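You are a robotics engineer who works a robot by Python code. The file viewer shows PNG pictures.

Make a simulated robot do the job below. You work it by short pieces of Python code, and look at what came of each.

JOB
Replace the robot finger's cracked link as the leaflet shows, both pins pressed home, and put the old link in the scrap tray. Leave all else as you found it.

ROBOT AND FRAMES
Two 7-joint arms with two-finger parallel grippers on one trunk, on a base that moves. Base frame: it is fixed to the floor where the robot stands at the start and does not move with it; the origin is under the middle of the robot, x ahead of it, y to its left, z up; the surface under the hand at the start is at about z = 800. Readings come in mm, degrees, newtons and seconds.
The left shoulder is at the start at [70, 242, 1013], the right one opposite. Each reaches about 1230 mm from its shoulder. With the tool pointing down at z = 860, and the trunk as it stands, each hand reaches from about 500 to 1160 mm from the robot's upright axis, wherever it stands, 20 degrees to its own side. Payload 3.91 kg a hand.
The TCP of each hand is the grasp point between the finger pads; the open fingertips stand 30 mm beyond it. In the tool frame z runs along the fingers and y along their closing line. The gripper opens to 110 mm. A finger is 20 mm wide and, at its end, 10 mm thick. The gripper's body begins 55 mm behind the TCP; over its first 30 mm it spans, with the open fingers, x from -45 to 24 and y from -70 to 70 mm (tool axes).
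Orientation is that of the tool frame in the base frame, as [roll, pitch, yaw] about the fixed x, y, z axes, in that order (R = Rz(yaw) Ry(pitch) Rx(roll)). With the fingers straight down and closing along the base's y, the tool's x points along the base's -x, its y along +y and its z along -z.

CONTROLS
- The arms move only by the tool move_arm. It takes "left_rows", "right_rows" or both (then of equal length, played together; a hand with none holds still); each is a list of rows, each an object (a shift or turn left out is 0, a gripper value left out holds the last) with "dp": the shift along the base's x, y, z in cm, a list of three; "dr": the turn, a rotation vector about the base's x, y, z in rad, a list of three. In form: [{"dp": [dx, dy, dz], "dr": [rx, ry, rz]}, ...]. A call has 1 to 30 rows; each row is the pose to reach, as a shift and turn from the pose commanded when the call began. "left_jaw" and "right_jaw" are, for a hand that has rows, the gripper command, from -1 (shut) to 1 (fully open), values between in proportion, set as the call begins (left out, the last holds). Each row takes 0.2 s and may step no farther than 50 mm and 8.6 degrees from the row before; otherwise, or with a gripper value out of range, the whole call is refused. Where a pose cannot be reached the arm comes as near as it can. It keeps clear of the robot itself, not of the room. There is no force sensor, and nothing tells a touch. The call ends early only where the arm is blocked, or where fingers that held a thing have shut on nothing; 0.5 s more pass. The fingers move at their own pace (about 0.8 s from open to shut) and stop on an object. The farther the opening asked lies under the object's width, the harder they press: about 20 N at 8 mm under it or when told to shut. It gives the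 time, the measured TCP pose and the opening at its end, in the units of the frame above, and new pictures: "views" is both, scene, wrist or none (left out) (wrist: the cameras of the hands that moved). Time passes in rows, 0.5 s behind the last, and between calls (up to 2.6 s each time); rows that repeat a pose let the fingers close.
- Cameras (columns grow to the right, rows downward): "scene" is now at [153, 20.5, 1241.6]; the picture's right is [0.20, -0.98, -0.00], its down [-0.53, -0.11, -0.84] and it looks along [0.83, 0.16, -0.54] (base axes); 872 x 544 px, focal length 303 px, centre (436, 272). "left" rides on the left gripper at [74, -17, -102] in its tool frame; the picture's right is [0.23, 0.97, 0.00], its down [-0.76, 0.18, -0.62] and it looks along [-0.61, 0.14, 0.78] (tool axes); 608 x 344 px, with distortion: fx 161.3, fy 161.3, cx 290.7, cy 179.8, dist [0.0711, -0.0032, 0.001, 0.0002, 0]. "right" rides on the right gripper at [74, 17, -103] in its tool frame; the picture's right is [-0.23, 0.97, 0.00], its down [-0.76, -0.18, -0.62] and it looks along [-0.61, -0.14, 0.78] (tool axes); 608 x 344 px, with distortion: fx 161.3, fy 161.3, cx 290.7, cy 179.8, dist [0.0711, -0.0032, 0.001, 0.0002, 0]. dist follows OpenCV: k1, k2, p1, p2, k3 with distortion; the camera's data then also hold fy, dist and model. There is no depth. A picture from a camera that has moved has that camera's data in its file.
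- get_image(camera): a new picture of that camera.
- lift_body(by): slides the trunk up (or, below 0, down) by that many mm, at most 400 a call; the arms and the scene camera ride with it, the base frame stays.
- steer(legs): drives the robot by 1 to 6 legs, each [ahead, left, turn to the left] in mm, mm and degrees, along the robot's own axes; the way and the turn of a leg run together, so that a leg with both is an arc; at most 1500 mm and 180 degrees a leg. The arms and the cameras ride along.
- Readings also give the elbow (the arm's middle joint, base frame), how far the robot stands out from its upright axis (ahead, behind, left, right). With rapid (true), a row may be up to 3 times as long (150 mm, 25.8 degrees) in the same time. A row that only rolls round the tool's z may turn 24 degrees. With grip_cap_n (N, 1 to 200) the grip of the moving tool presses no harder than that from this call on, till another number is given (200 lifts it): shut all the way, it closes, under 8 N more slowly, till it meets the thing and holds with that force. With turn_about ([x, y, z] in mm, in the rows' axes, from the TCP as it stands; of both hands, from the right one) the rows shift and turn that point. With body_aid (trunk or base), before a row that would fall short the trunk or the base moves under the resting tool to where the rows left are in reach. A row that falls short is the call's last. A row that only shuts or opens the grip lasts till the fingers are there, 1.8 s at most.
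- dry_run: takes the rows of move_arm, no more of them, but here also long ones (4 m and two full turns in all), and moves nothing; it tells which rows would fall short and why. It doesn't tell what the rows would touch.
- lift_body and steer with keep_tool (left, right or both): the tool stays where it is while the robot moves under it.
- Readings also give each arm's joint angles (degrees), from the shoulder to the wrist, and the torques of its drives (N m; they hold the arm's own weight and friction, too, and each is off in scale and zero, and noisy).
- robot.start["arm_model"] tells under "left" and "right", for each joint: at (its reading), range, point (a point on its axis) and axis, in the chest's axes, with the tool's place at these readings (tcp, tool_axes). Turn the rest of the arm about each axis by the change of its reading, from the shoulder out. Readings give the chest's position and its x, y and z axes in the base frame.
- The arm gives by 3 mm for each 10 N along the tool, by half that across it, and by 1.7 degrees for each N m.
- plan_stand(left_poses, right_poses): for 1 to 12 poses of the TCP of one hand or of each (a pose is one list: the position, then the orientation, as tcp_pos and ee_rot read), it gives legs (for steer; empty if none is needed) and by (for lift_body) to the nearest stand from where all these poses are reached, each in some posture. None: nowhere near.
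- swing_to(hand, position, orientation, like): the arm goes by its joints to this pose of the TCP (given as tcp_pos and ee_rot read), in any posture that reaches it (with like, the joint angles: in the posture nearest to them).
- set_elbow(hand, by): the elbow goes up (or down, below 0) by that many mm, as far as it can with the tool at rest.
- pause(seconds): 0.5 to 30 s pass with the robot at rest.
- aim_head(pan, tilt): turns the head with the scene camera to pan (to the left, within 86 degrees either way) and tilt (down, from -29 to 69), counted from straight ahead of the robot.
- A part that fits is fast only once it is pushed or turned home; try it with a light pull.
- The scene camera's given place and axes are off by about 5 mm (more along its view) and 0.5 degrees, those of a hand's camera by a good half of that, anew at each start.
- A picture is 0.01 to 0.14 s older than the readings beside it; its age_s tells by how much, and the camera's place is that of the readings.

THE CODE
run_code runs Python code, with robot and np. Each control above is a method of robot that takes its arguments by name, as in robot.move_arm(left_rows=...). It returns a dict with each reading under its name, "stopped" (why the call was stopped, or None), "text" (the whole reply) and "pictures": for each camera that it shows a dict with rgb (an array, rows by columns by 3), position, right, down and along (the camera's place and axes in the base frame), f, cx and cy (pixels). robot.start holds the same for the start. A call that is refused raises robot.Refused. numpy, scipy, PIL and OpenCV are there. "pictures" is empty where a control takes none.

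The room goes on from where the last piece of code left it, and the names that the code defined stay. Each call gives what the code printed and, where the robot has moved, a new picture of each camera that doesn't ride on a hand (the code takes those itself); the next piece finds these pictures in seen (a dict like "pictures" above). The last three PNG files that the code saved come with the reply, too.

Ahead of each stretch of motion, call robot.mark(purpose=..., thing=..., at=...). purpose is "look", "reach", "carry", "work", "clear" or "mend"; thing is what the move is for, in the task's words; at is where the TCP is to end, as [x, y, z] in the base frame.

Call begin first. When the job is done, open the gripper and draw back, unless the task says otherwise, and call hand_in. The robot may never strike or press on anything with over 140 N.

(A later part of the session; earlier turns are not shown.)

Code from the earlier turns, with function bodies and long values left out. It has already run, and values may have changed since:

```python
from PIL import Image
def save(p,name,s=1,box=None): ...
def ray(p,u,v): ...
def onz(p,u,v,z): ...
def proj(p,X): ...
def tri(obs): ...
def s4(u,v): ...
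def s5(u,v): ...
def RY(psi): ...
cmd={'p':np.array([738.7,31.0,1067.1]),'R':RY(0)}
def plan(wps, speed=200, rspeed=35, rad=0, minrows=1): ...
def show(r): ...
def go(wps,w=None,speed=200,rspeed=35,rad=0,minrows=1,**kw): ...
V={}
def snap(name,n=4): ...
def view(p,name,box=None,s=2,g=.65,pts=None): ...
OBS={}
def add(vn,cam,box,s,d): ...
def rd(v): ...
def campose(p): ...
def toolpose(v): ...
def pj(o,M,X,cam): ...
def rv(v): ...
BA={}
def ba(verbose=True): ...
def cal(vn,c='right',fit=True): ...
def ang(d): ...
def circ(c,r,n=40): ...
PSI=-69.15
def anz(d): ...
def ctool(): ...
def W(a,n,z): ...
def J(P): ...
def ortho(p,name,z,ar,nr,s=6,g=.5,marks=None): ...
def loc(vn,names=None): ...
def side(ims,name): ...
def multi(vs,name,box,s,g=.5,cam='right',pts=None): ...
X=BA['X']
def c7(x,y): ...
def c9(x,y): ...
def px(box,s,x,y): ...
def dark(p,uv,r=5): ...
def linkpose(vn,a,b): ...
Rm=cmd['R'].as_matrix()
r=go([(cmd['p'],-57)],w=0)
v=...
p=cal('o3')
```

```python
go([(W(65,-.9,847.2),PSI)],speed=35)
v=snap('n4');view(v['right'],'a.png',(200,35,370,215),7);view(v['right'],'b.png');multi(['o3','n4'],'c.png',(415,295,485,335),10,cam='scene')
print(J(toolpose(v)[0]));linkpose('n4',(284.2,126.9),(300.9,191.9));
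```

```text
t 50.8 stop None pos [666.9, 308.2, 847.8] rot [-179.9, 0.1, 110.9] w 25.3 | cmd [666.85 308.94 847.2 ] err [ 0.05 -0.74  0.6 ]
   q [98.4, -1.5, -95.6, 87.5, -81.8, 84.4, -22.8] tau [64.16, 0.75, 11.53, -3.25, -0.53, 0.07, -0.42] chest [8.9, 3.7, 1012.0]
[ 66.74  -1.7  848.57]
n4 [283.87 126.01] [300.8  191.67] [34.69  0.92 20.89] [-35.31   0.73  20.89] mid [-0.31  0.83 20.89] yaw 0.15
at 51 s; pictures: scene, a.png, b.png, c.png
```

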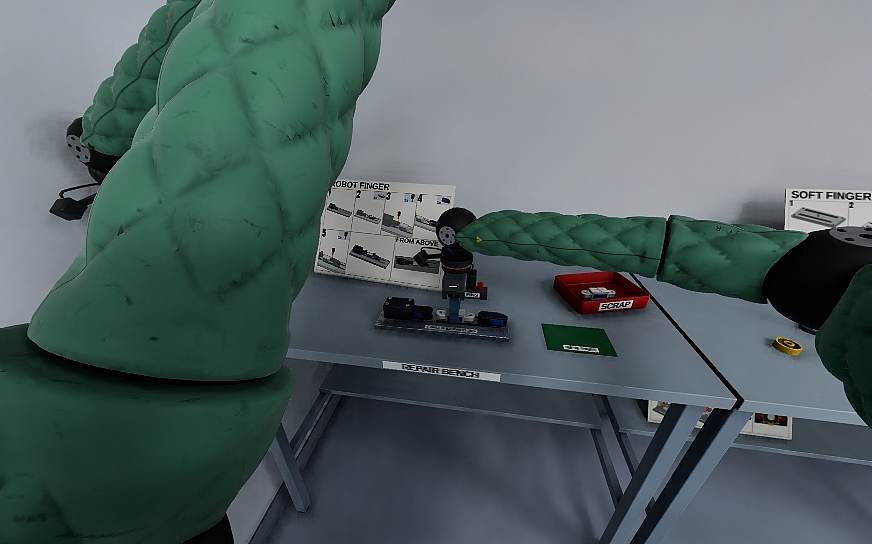

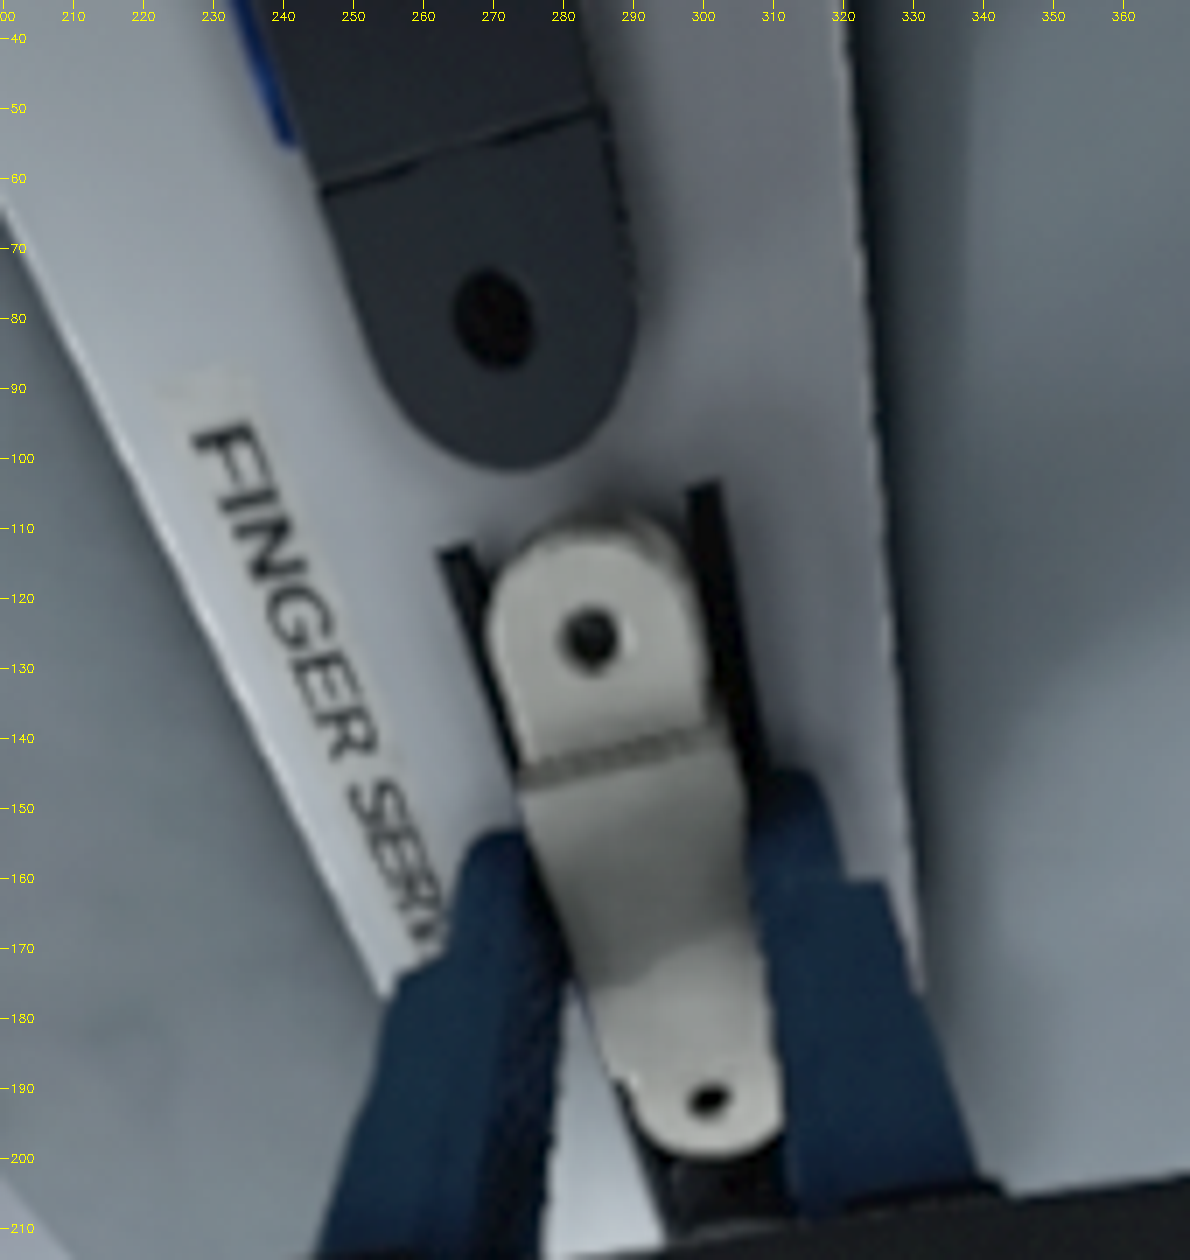

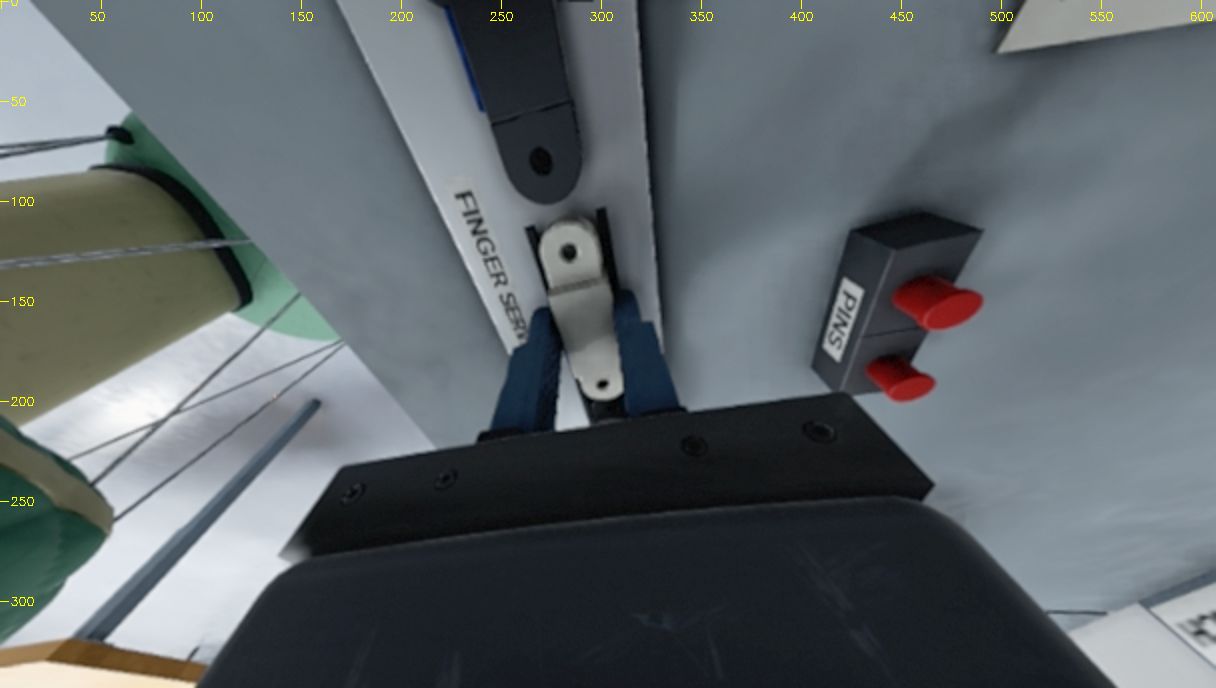

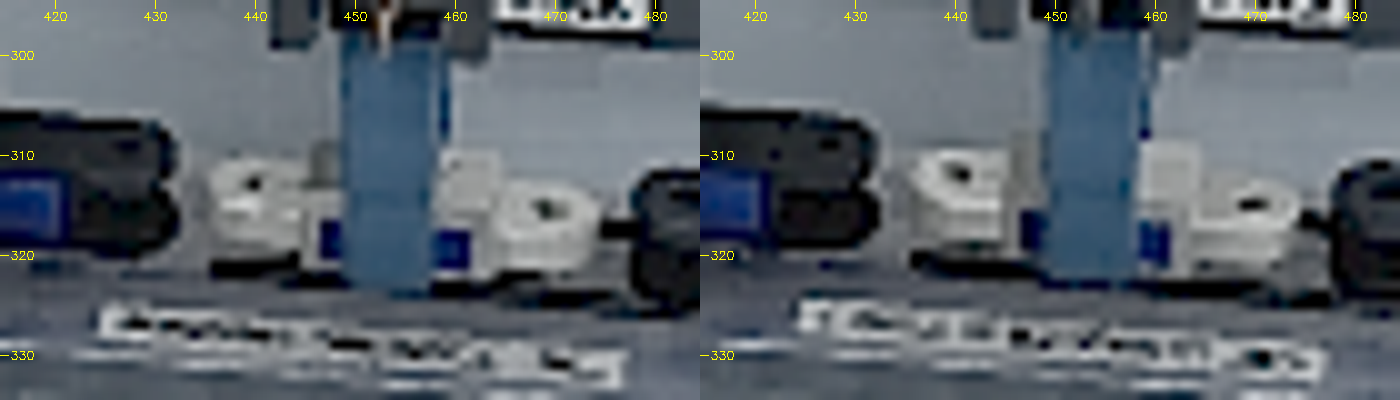

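```python
add('n4','right',(200,35),7,dict(H1=(493,319)));add('n4','right',(0,0),2,dict(hd1=(984,230),hdb1=(850,229),hdb2=(812,367)));loc('n4')
robot.mark(purpose='work',thing='new link',at=list(W(36,-1.2,848)))
go([(W(35,-.9,846.9),PSI)],speed=22)
v=snap('n5');view(v['right'],'a.png',(200,35,370,215),7);multi(['o1','o2','n5'],'b.png',(262,110,322,205),8);multi(['o2','n5'],'c.png',(405,295,475,335),10,cam='scene')
print(J(toolpose(v)[0]))
```

```text
n4 tcp [ 66.07  -1.07 848.82] cmd [ 65.   -0.9 847.2] e [ 0.36  0.85  0.25  0.02 -0.01 -0.02] res {'hd1': 0.3, 'hdb1': 0.1, 'hdb2': 0.9, 'H1': 0.1}
   tool z [0.12 0.04] yaw vs jig 0.16
t 52.8 stop None pos [655.2, 337.5, 848.1] rot [-179.9, 0.1, 110.9] w 25.3 | cmd [656.2  336.99 846.9 ] err [-1.    0.51  1.2 ]
   q [98.3, -4.5, -95.4, 85.3, -81.7, 84.6, -21.9] tau [63.69, 2.14, 12.47, -2.53, -0.71, 0.1, -0.46] chest [8.2, 4.1, 1011.2]
[ 35.69  -1.74 849.61]
at 53 s; pictures: scene, a.png, b.png, c.png
```

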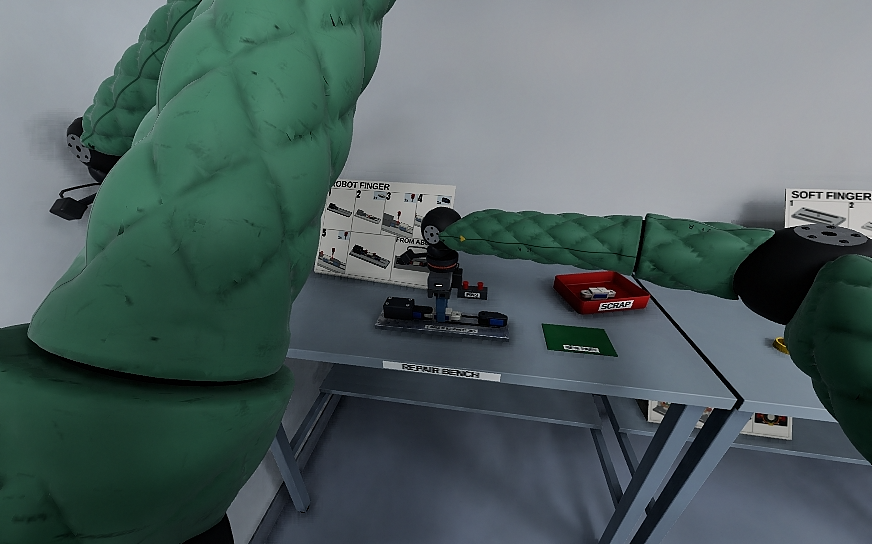

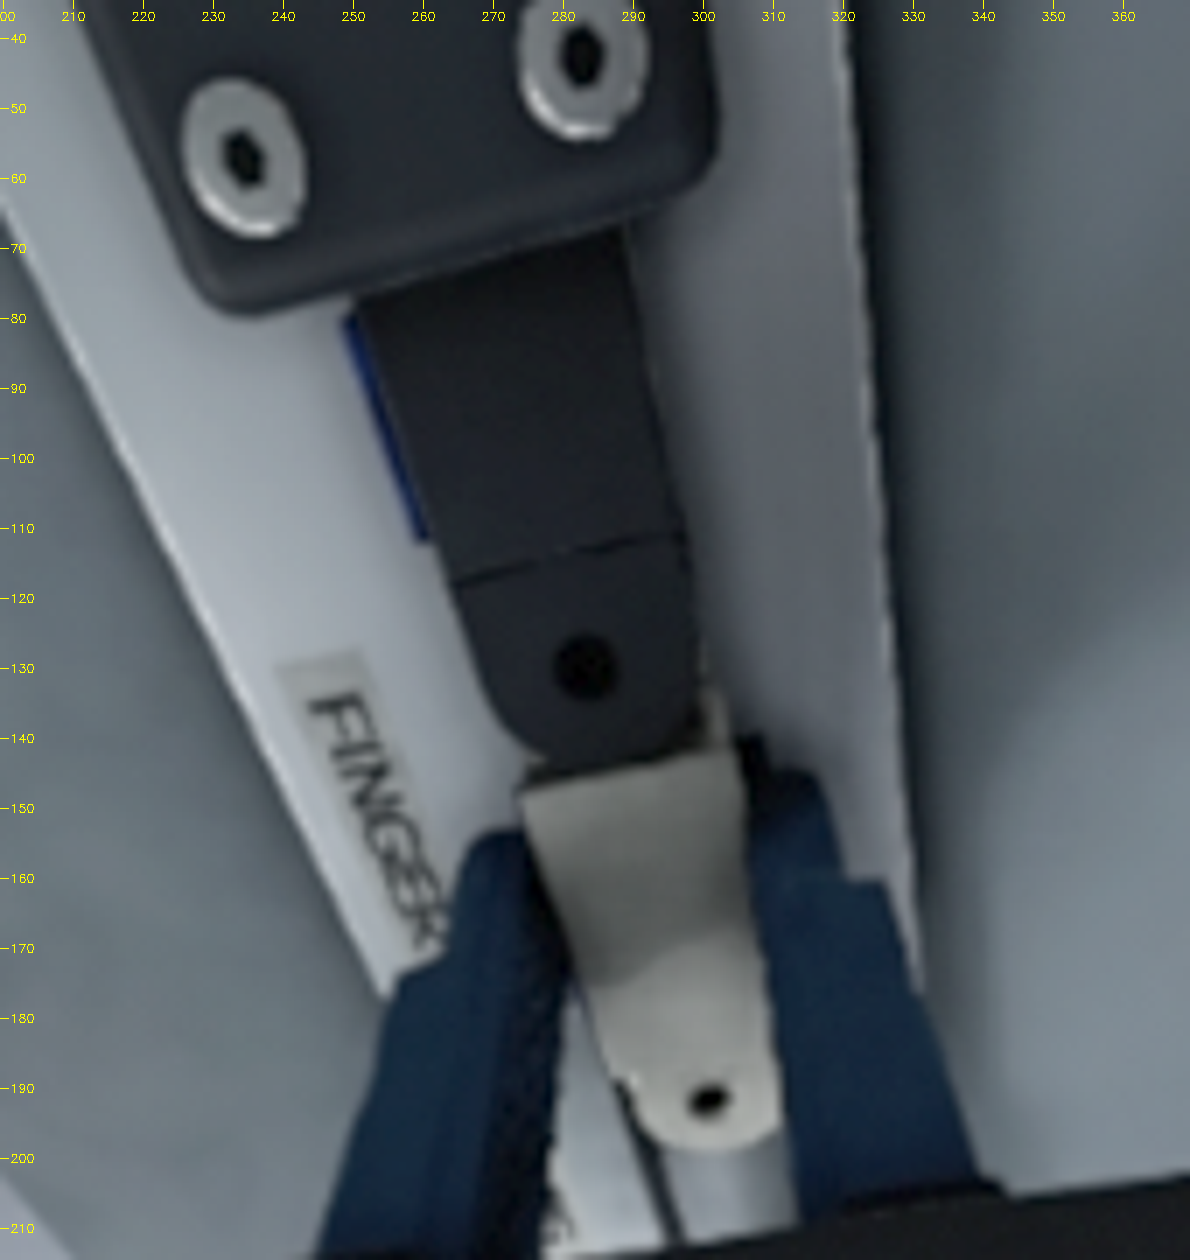

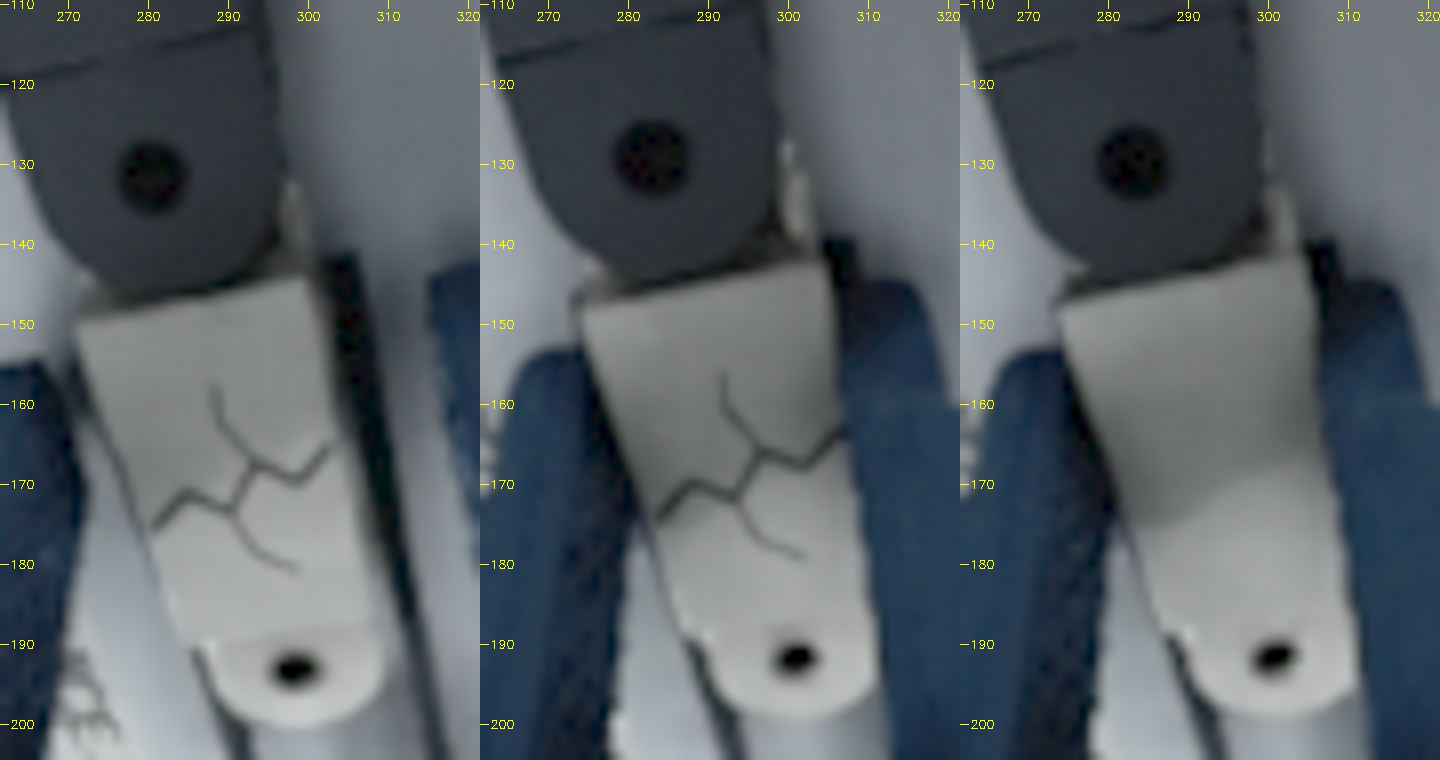

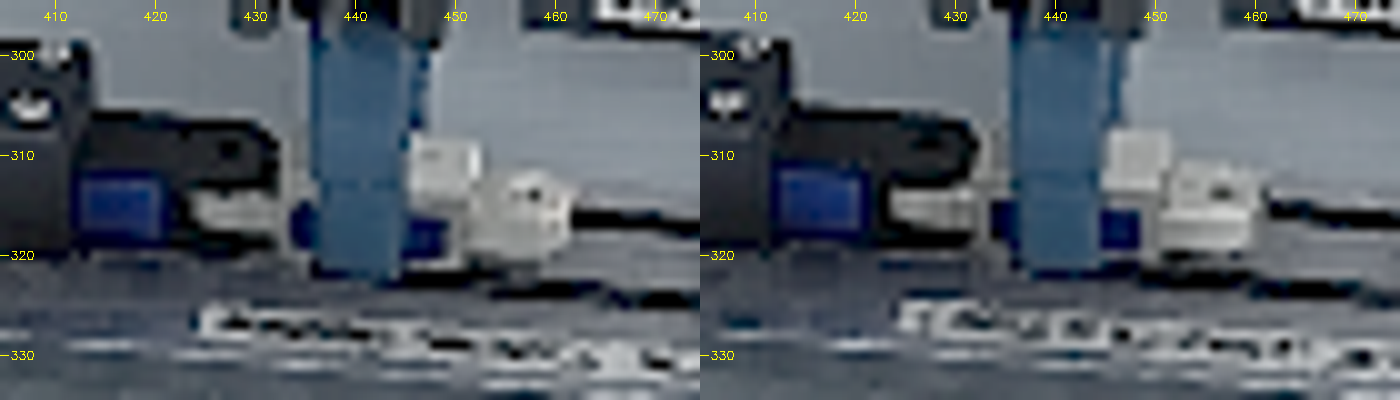

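```python
add('n5','right',(200,35),7,dict(bs1=(244,158),bs2=(582,55),H1=(586,666)))
loc('n5')
from scipy.ndimage import map_coordinates
def samp(p,Pw,ch=None):
    uv=pj(p['position'],np.stack([p['right'],p['down'],p['along']],1),np.array(Pw).reshape(-1,3),'right' if 'dist' in p else 'scene')
    g=p['rgb'].astype(float).mean(2) if ch is None else ch
    return map_coordinates(g,[uv[:,1],uv[:,0]],order=3).reshape(np.array(Pw).shape[:-1])
def edge_a(vn,a0,z=835.6,ns=(-3,-2,-1,0,1,2,3),h=3):
    a=np.arange(a0-h,a0+h+.01,.05);pr=samp(cal(vn),[[W(x,n,z) for x in a] for n in ns]).mean(0)
    return round(a[np.argmax(np.abs(np.gradient(pr)))],2)
for k in['h2','g2','t1','o1','o2','n5']: print(k,edge_a(k,13))
for k in['o1','o2','n5']:
    p=cal(k);uv=dark(p,proj(p,X['LH'])[0],5);print(k,J(onz(p,*uv,828.5)))
Image.fromarray(np.vstack([ortho(cal(k),None,835.6,(-20,80),(-16,16),12) for k in['o1','o2','n5']])).save('a.png')
```

```text
n5 tcp [ 35.25  -1.17 849.17] cmd [ 35.   -0.9 846.9] e [ 0.38  0.62 -0.45 -0.01 -0.01 -0.  ] res {'bs1': 0.1, 'bs2': 0.1, 'H1': 0.1}
   tool z [ 0.15 -0.1 ] yaw vs jig 0.14
h2 13.0
g2 13.15
t1 13.3
o1 13.15
o2 13.7
n5 12.95
o1 [ 70.53  -0.73 828.5 ]
o2 [ 70.69  -0.23 828.5 ]
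n5 [ 70.48  -0.41 828.5 ]
at 53 s; pictures: a.png
```

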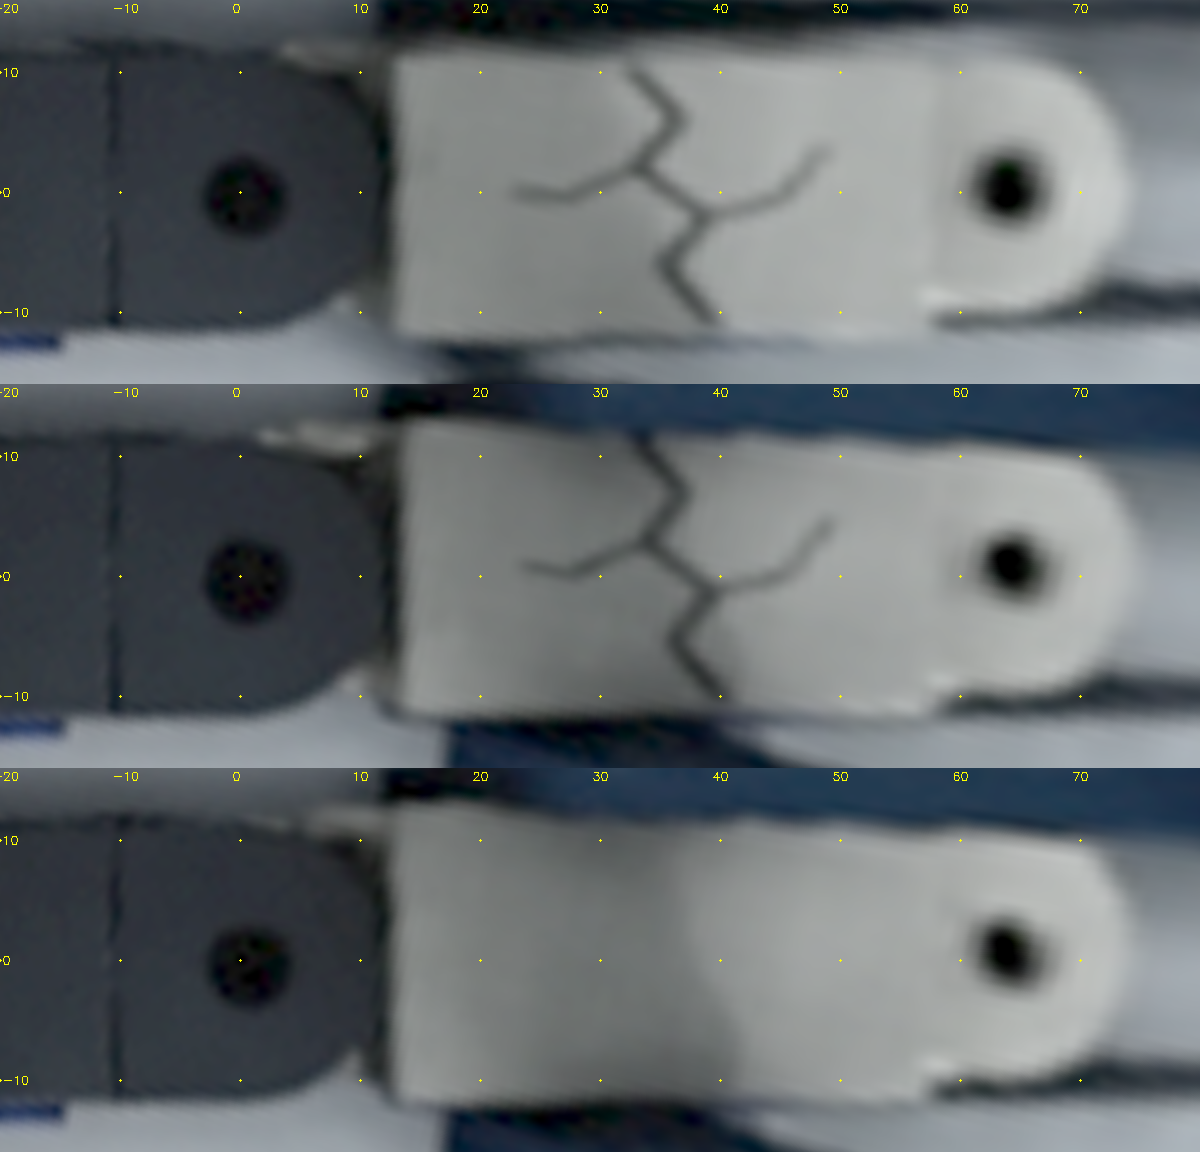

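```python
robot.mark(purpose='clear',thing='new link',at=list(W(35,-1,890)))
go([(W(35.1,-.9,847.6),PSI)],w=38)
v=snap('n6');view(v['right'],'a.png',(200,35,370,215),7)
robot.mark(purpose='reach',thing='inner pin',at=list(W(79.9,129.5,859.5)))
go([(W(35.1,-.9,893),PSI),(W(78.8,130,893),PSI),(W(78.8,130,858),PSI)],speed=125,rad=16)
v=snap('q1');view(v['right'],'b.png',(220,45,390,220),7,g=.55);view(v['right'],'c.png',(20,60,250,240),6,g=.55)
print(J(toolpose(v)[0]))
```

```text
t 53.6 stop None pos [654.4, 335.6, 849.3] rot [-179.9, 0.1, 110.9] w 37.7 | cmd [656.24 336.89 847.6 ] err [-1.84 -1.29  1.7 ]
   q [98.4, -4.4, -95.3, 85.5, -81.6, 84.7, -21.9] tau [63.48, 2.1, 11.26, -3.01, -0.57, 0.24, -0.21] chest [8.2, 4.0, 1011.3]
t 56.1 stop None pos [794.2, 341.6, 860.9] rot [-179.9, 0.1, 110.9] w 37.7 | cmd [794.12 342.49 858.  ] err [ 0.08 -0.89  2.9 ]
   q [97.1, -8.5, -95.0, 64.0, -81.5, 87.5, -38.9] tau [68.86, 1.58, 10.18, -3.16, -0.52, 0.21, -0.26] chest [8.6, 4.2, 1011.3]
[ 80.38 130.13 860.04]
at 56 s; pictures: scene, a.png, b.png, c.png
```

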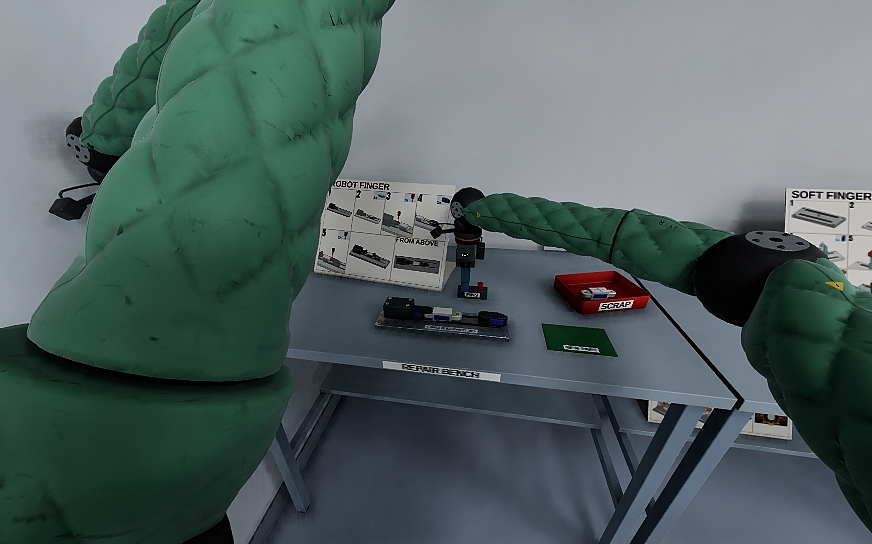

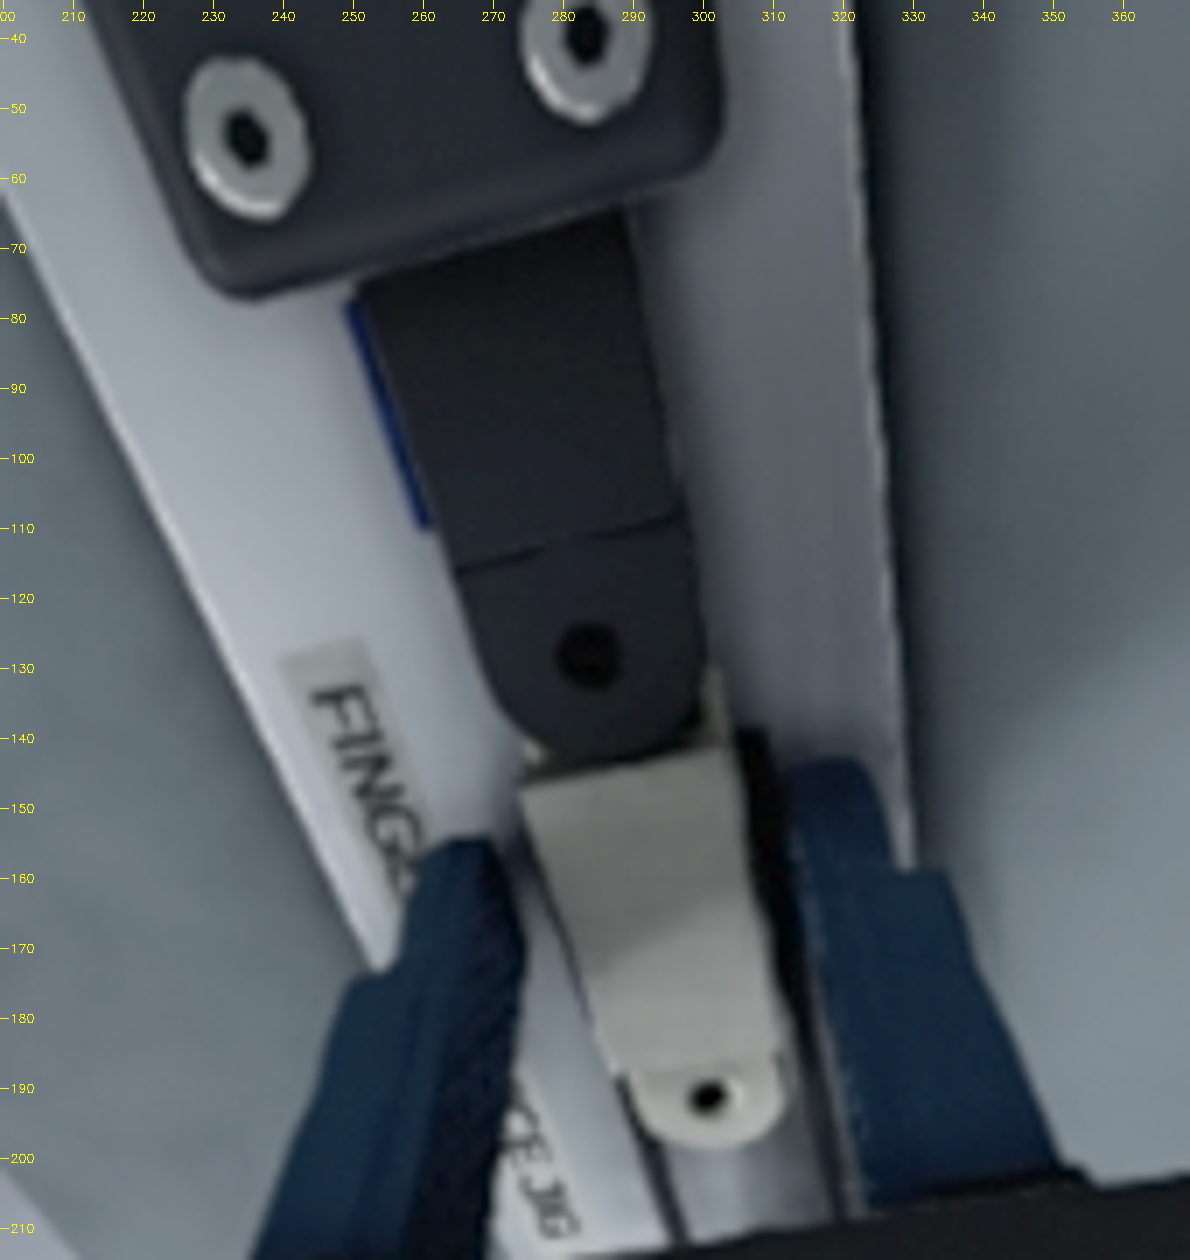

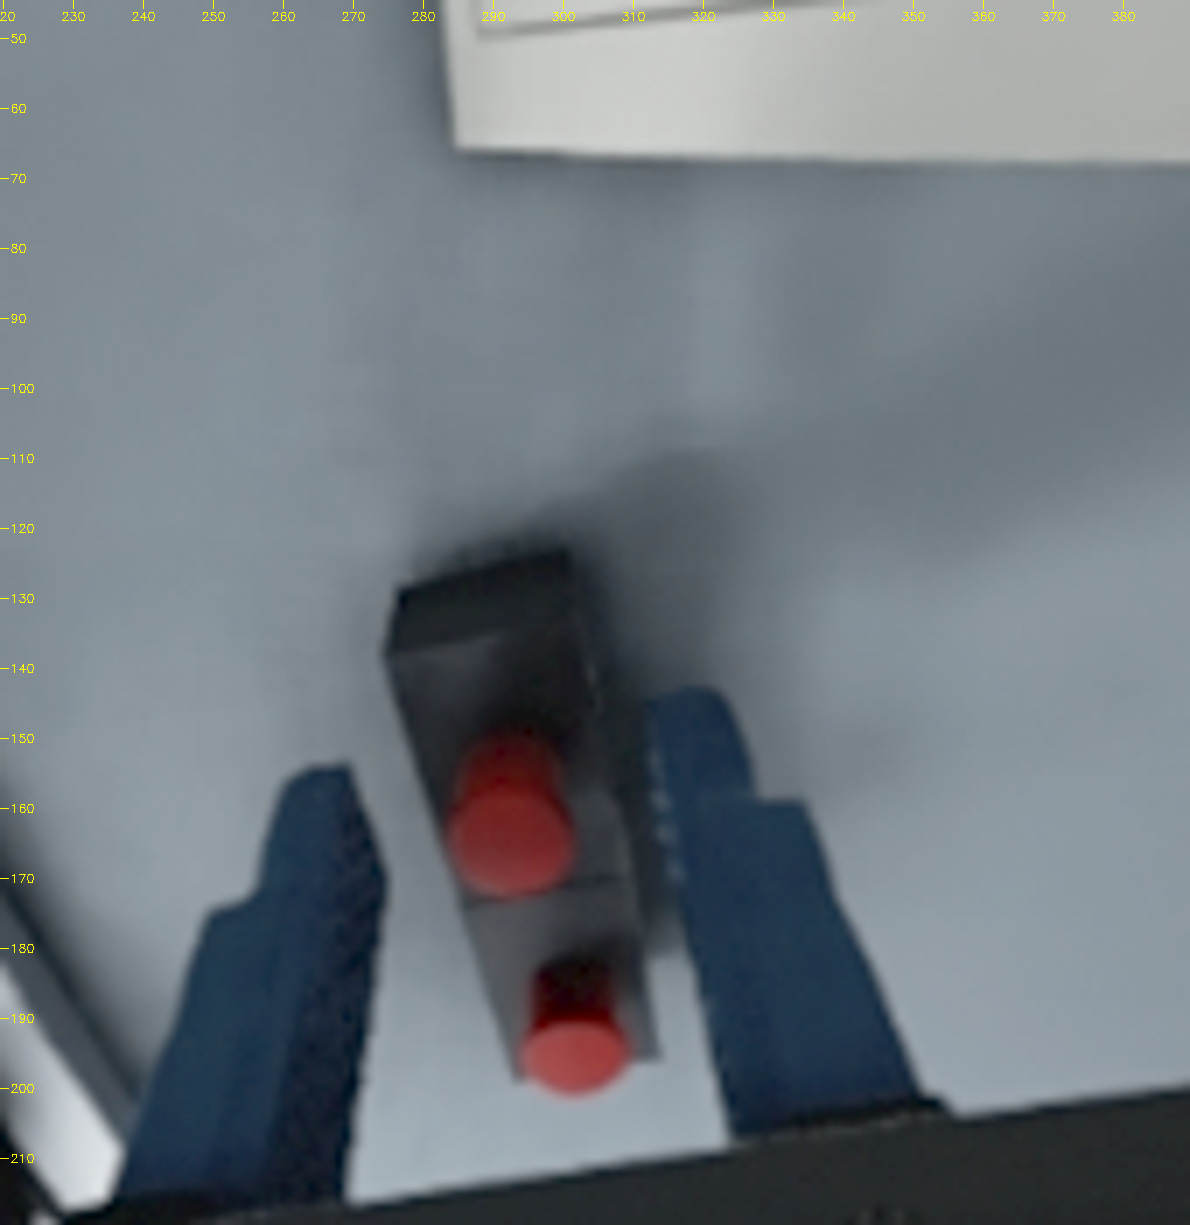

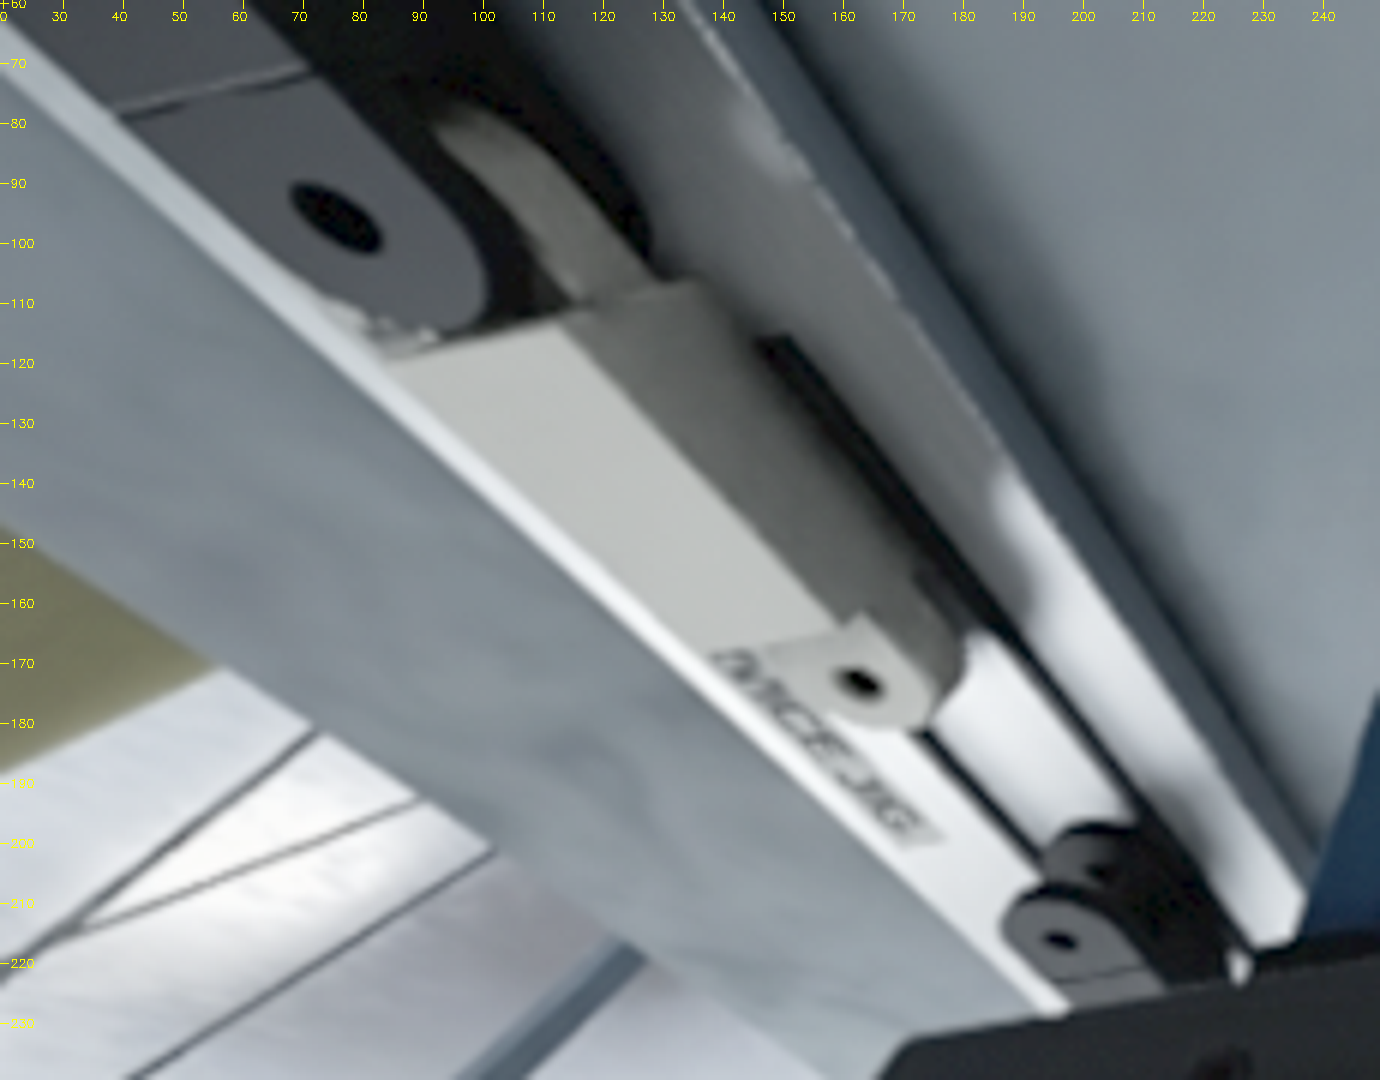

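```python
add('n6','right',(200,35),7,dict(bs1=(247,139),bs2=(586,37),H1=(589,656)))
loc('n6');print(edge_a('n6',13));p=cal('n6');uv=dark(p,proj(p,X['LH'])[0],5);print(J(onz(p,*uv,828.5)))
add('q1','right',(20,60),6,dict(H1=(337,218)));add('q1','right',(220,45),7,dict(hdb1=(397,589),hd2=(662,1058),hd3=(514,1082)))
t,R=loc('q1');p=cal('q1');print('LH',J(onz(p,*px((20,60),6,860,682),828.5)),'TH',J(onz(p,*px((20,60),6,1061,940),835.6)),J(onz(cal('p1'),*OBS['TH'][('p1','right')],835.6)))
print(edge_a('q1',13,ns=(2,4,6,8)),edge_a('p1',13,ns=(2,4,6,8)))
print('pinA',J(onz(p,*px((220,45),7,512,843),840.8)),'pinB',J(onz(p,*px((220,45),7,575,1058),840.8)))
Image.fromarray(np.vstack([ortho(cal(k),None,835.6,(-20,80),(-16,16),10) for k in['o1','n6','p1','q1']])).save('a.png')
```

```text
n6 tcp [ 36.08  -1.72 849.08] cmd [ 35.1  -0.9 847.6] e [0.13 0.54 0.24 0.   0.   0.01] res {'bs1': 0.2, 'bs2': 0.3, 'H1': 0.1}
   tool z [ 0.11 -0.01] yaw vs jig 0.15
13.4
[ 70.65  -0.97 828.5 ]
q1 tcp [ 80.09 129.63 860.88] cmd [ 78.8 130.  858. ] e [-0.58  0.09  0.84 -0.01  0.01 -0.02] res {'hd2': 0.2, 'hd3': 0.1, 'hdb1': 0.2, 'H1': 0.1}
   tool z [ 0.09 -0.1 ] yaw vs jig 0.25
LH [ 70.91  -0.79 828.5 ] TH [131.32   0.28 835.6 ] [131.27   0.44 835.6 ]
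13.75 13.35
pinA [ 80.99 129.49 840.8 ] pinB [120.6  130.45 840.8 ]
at 56 s; pictures: a.png
```

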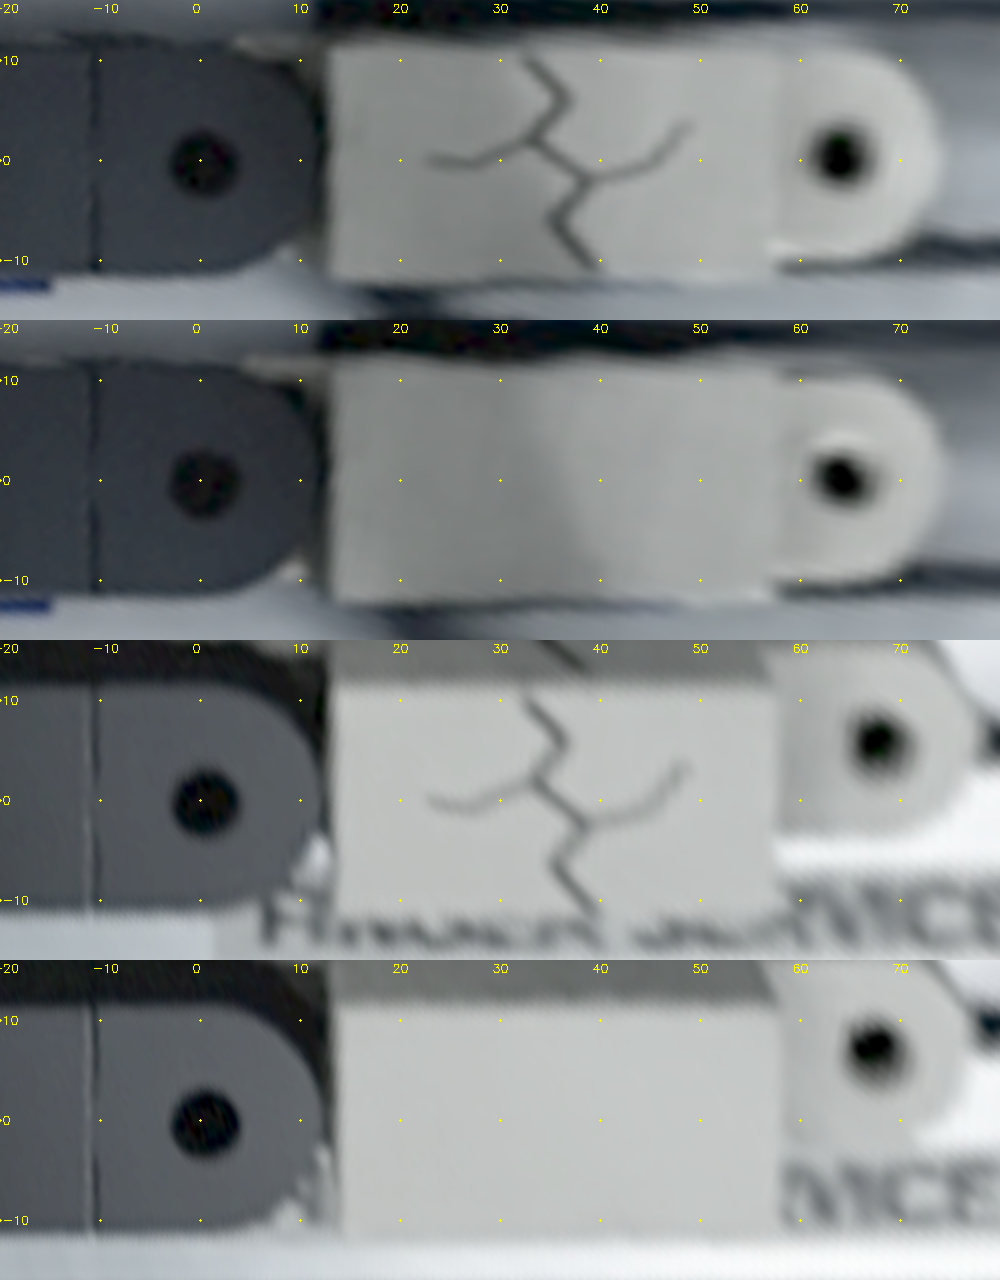

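```python
view(V['n4']['right'],'a.png',(420,125,505,210),14,g=.7)
print(tri([(cal('q1'),*px((220,45),7,512,843)),(cal('o1'),*px((370,100),7,593,619))]))
print(J(tri([(cal('q1'),*px((220,45),7,512,843)),(cal('o1'),*px((370,100),7,593,619))])[0]))
p=cal('n4');pts=np.r_[circ(X['hA'],6.5),circ(X['hA']+[0,0,15.6],8),circ(X['hB'],6.5),circ(X['hB']+[0,0,15.6],8)]
view(p,'b.png',(420,125,505,210),14,g=.7,pts=proj(p,pts))
p=cal('q1');view(p,'c.png',(265,130,325,210),14,g=.6,pts=proj(p,pts))
```

```text
(array([794.36, 341.12, 841.32]), [0.43, 0.43])
[ 80.16 129.73 841.32]
at 56 s; pictures: a.png, b.png, c.png
```

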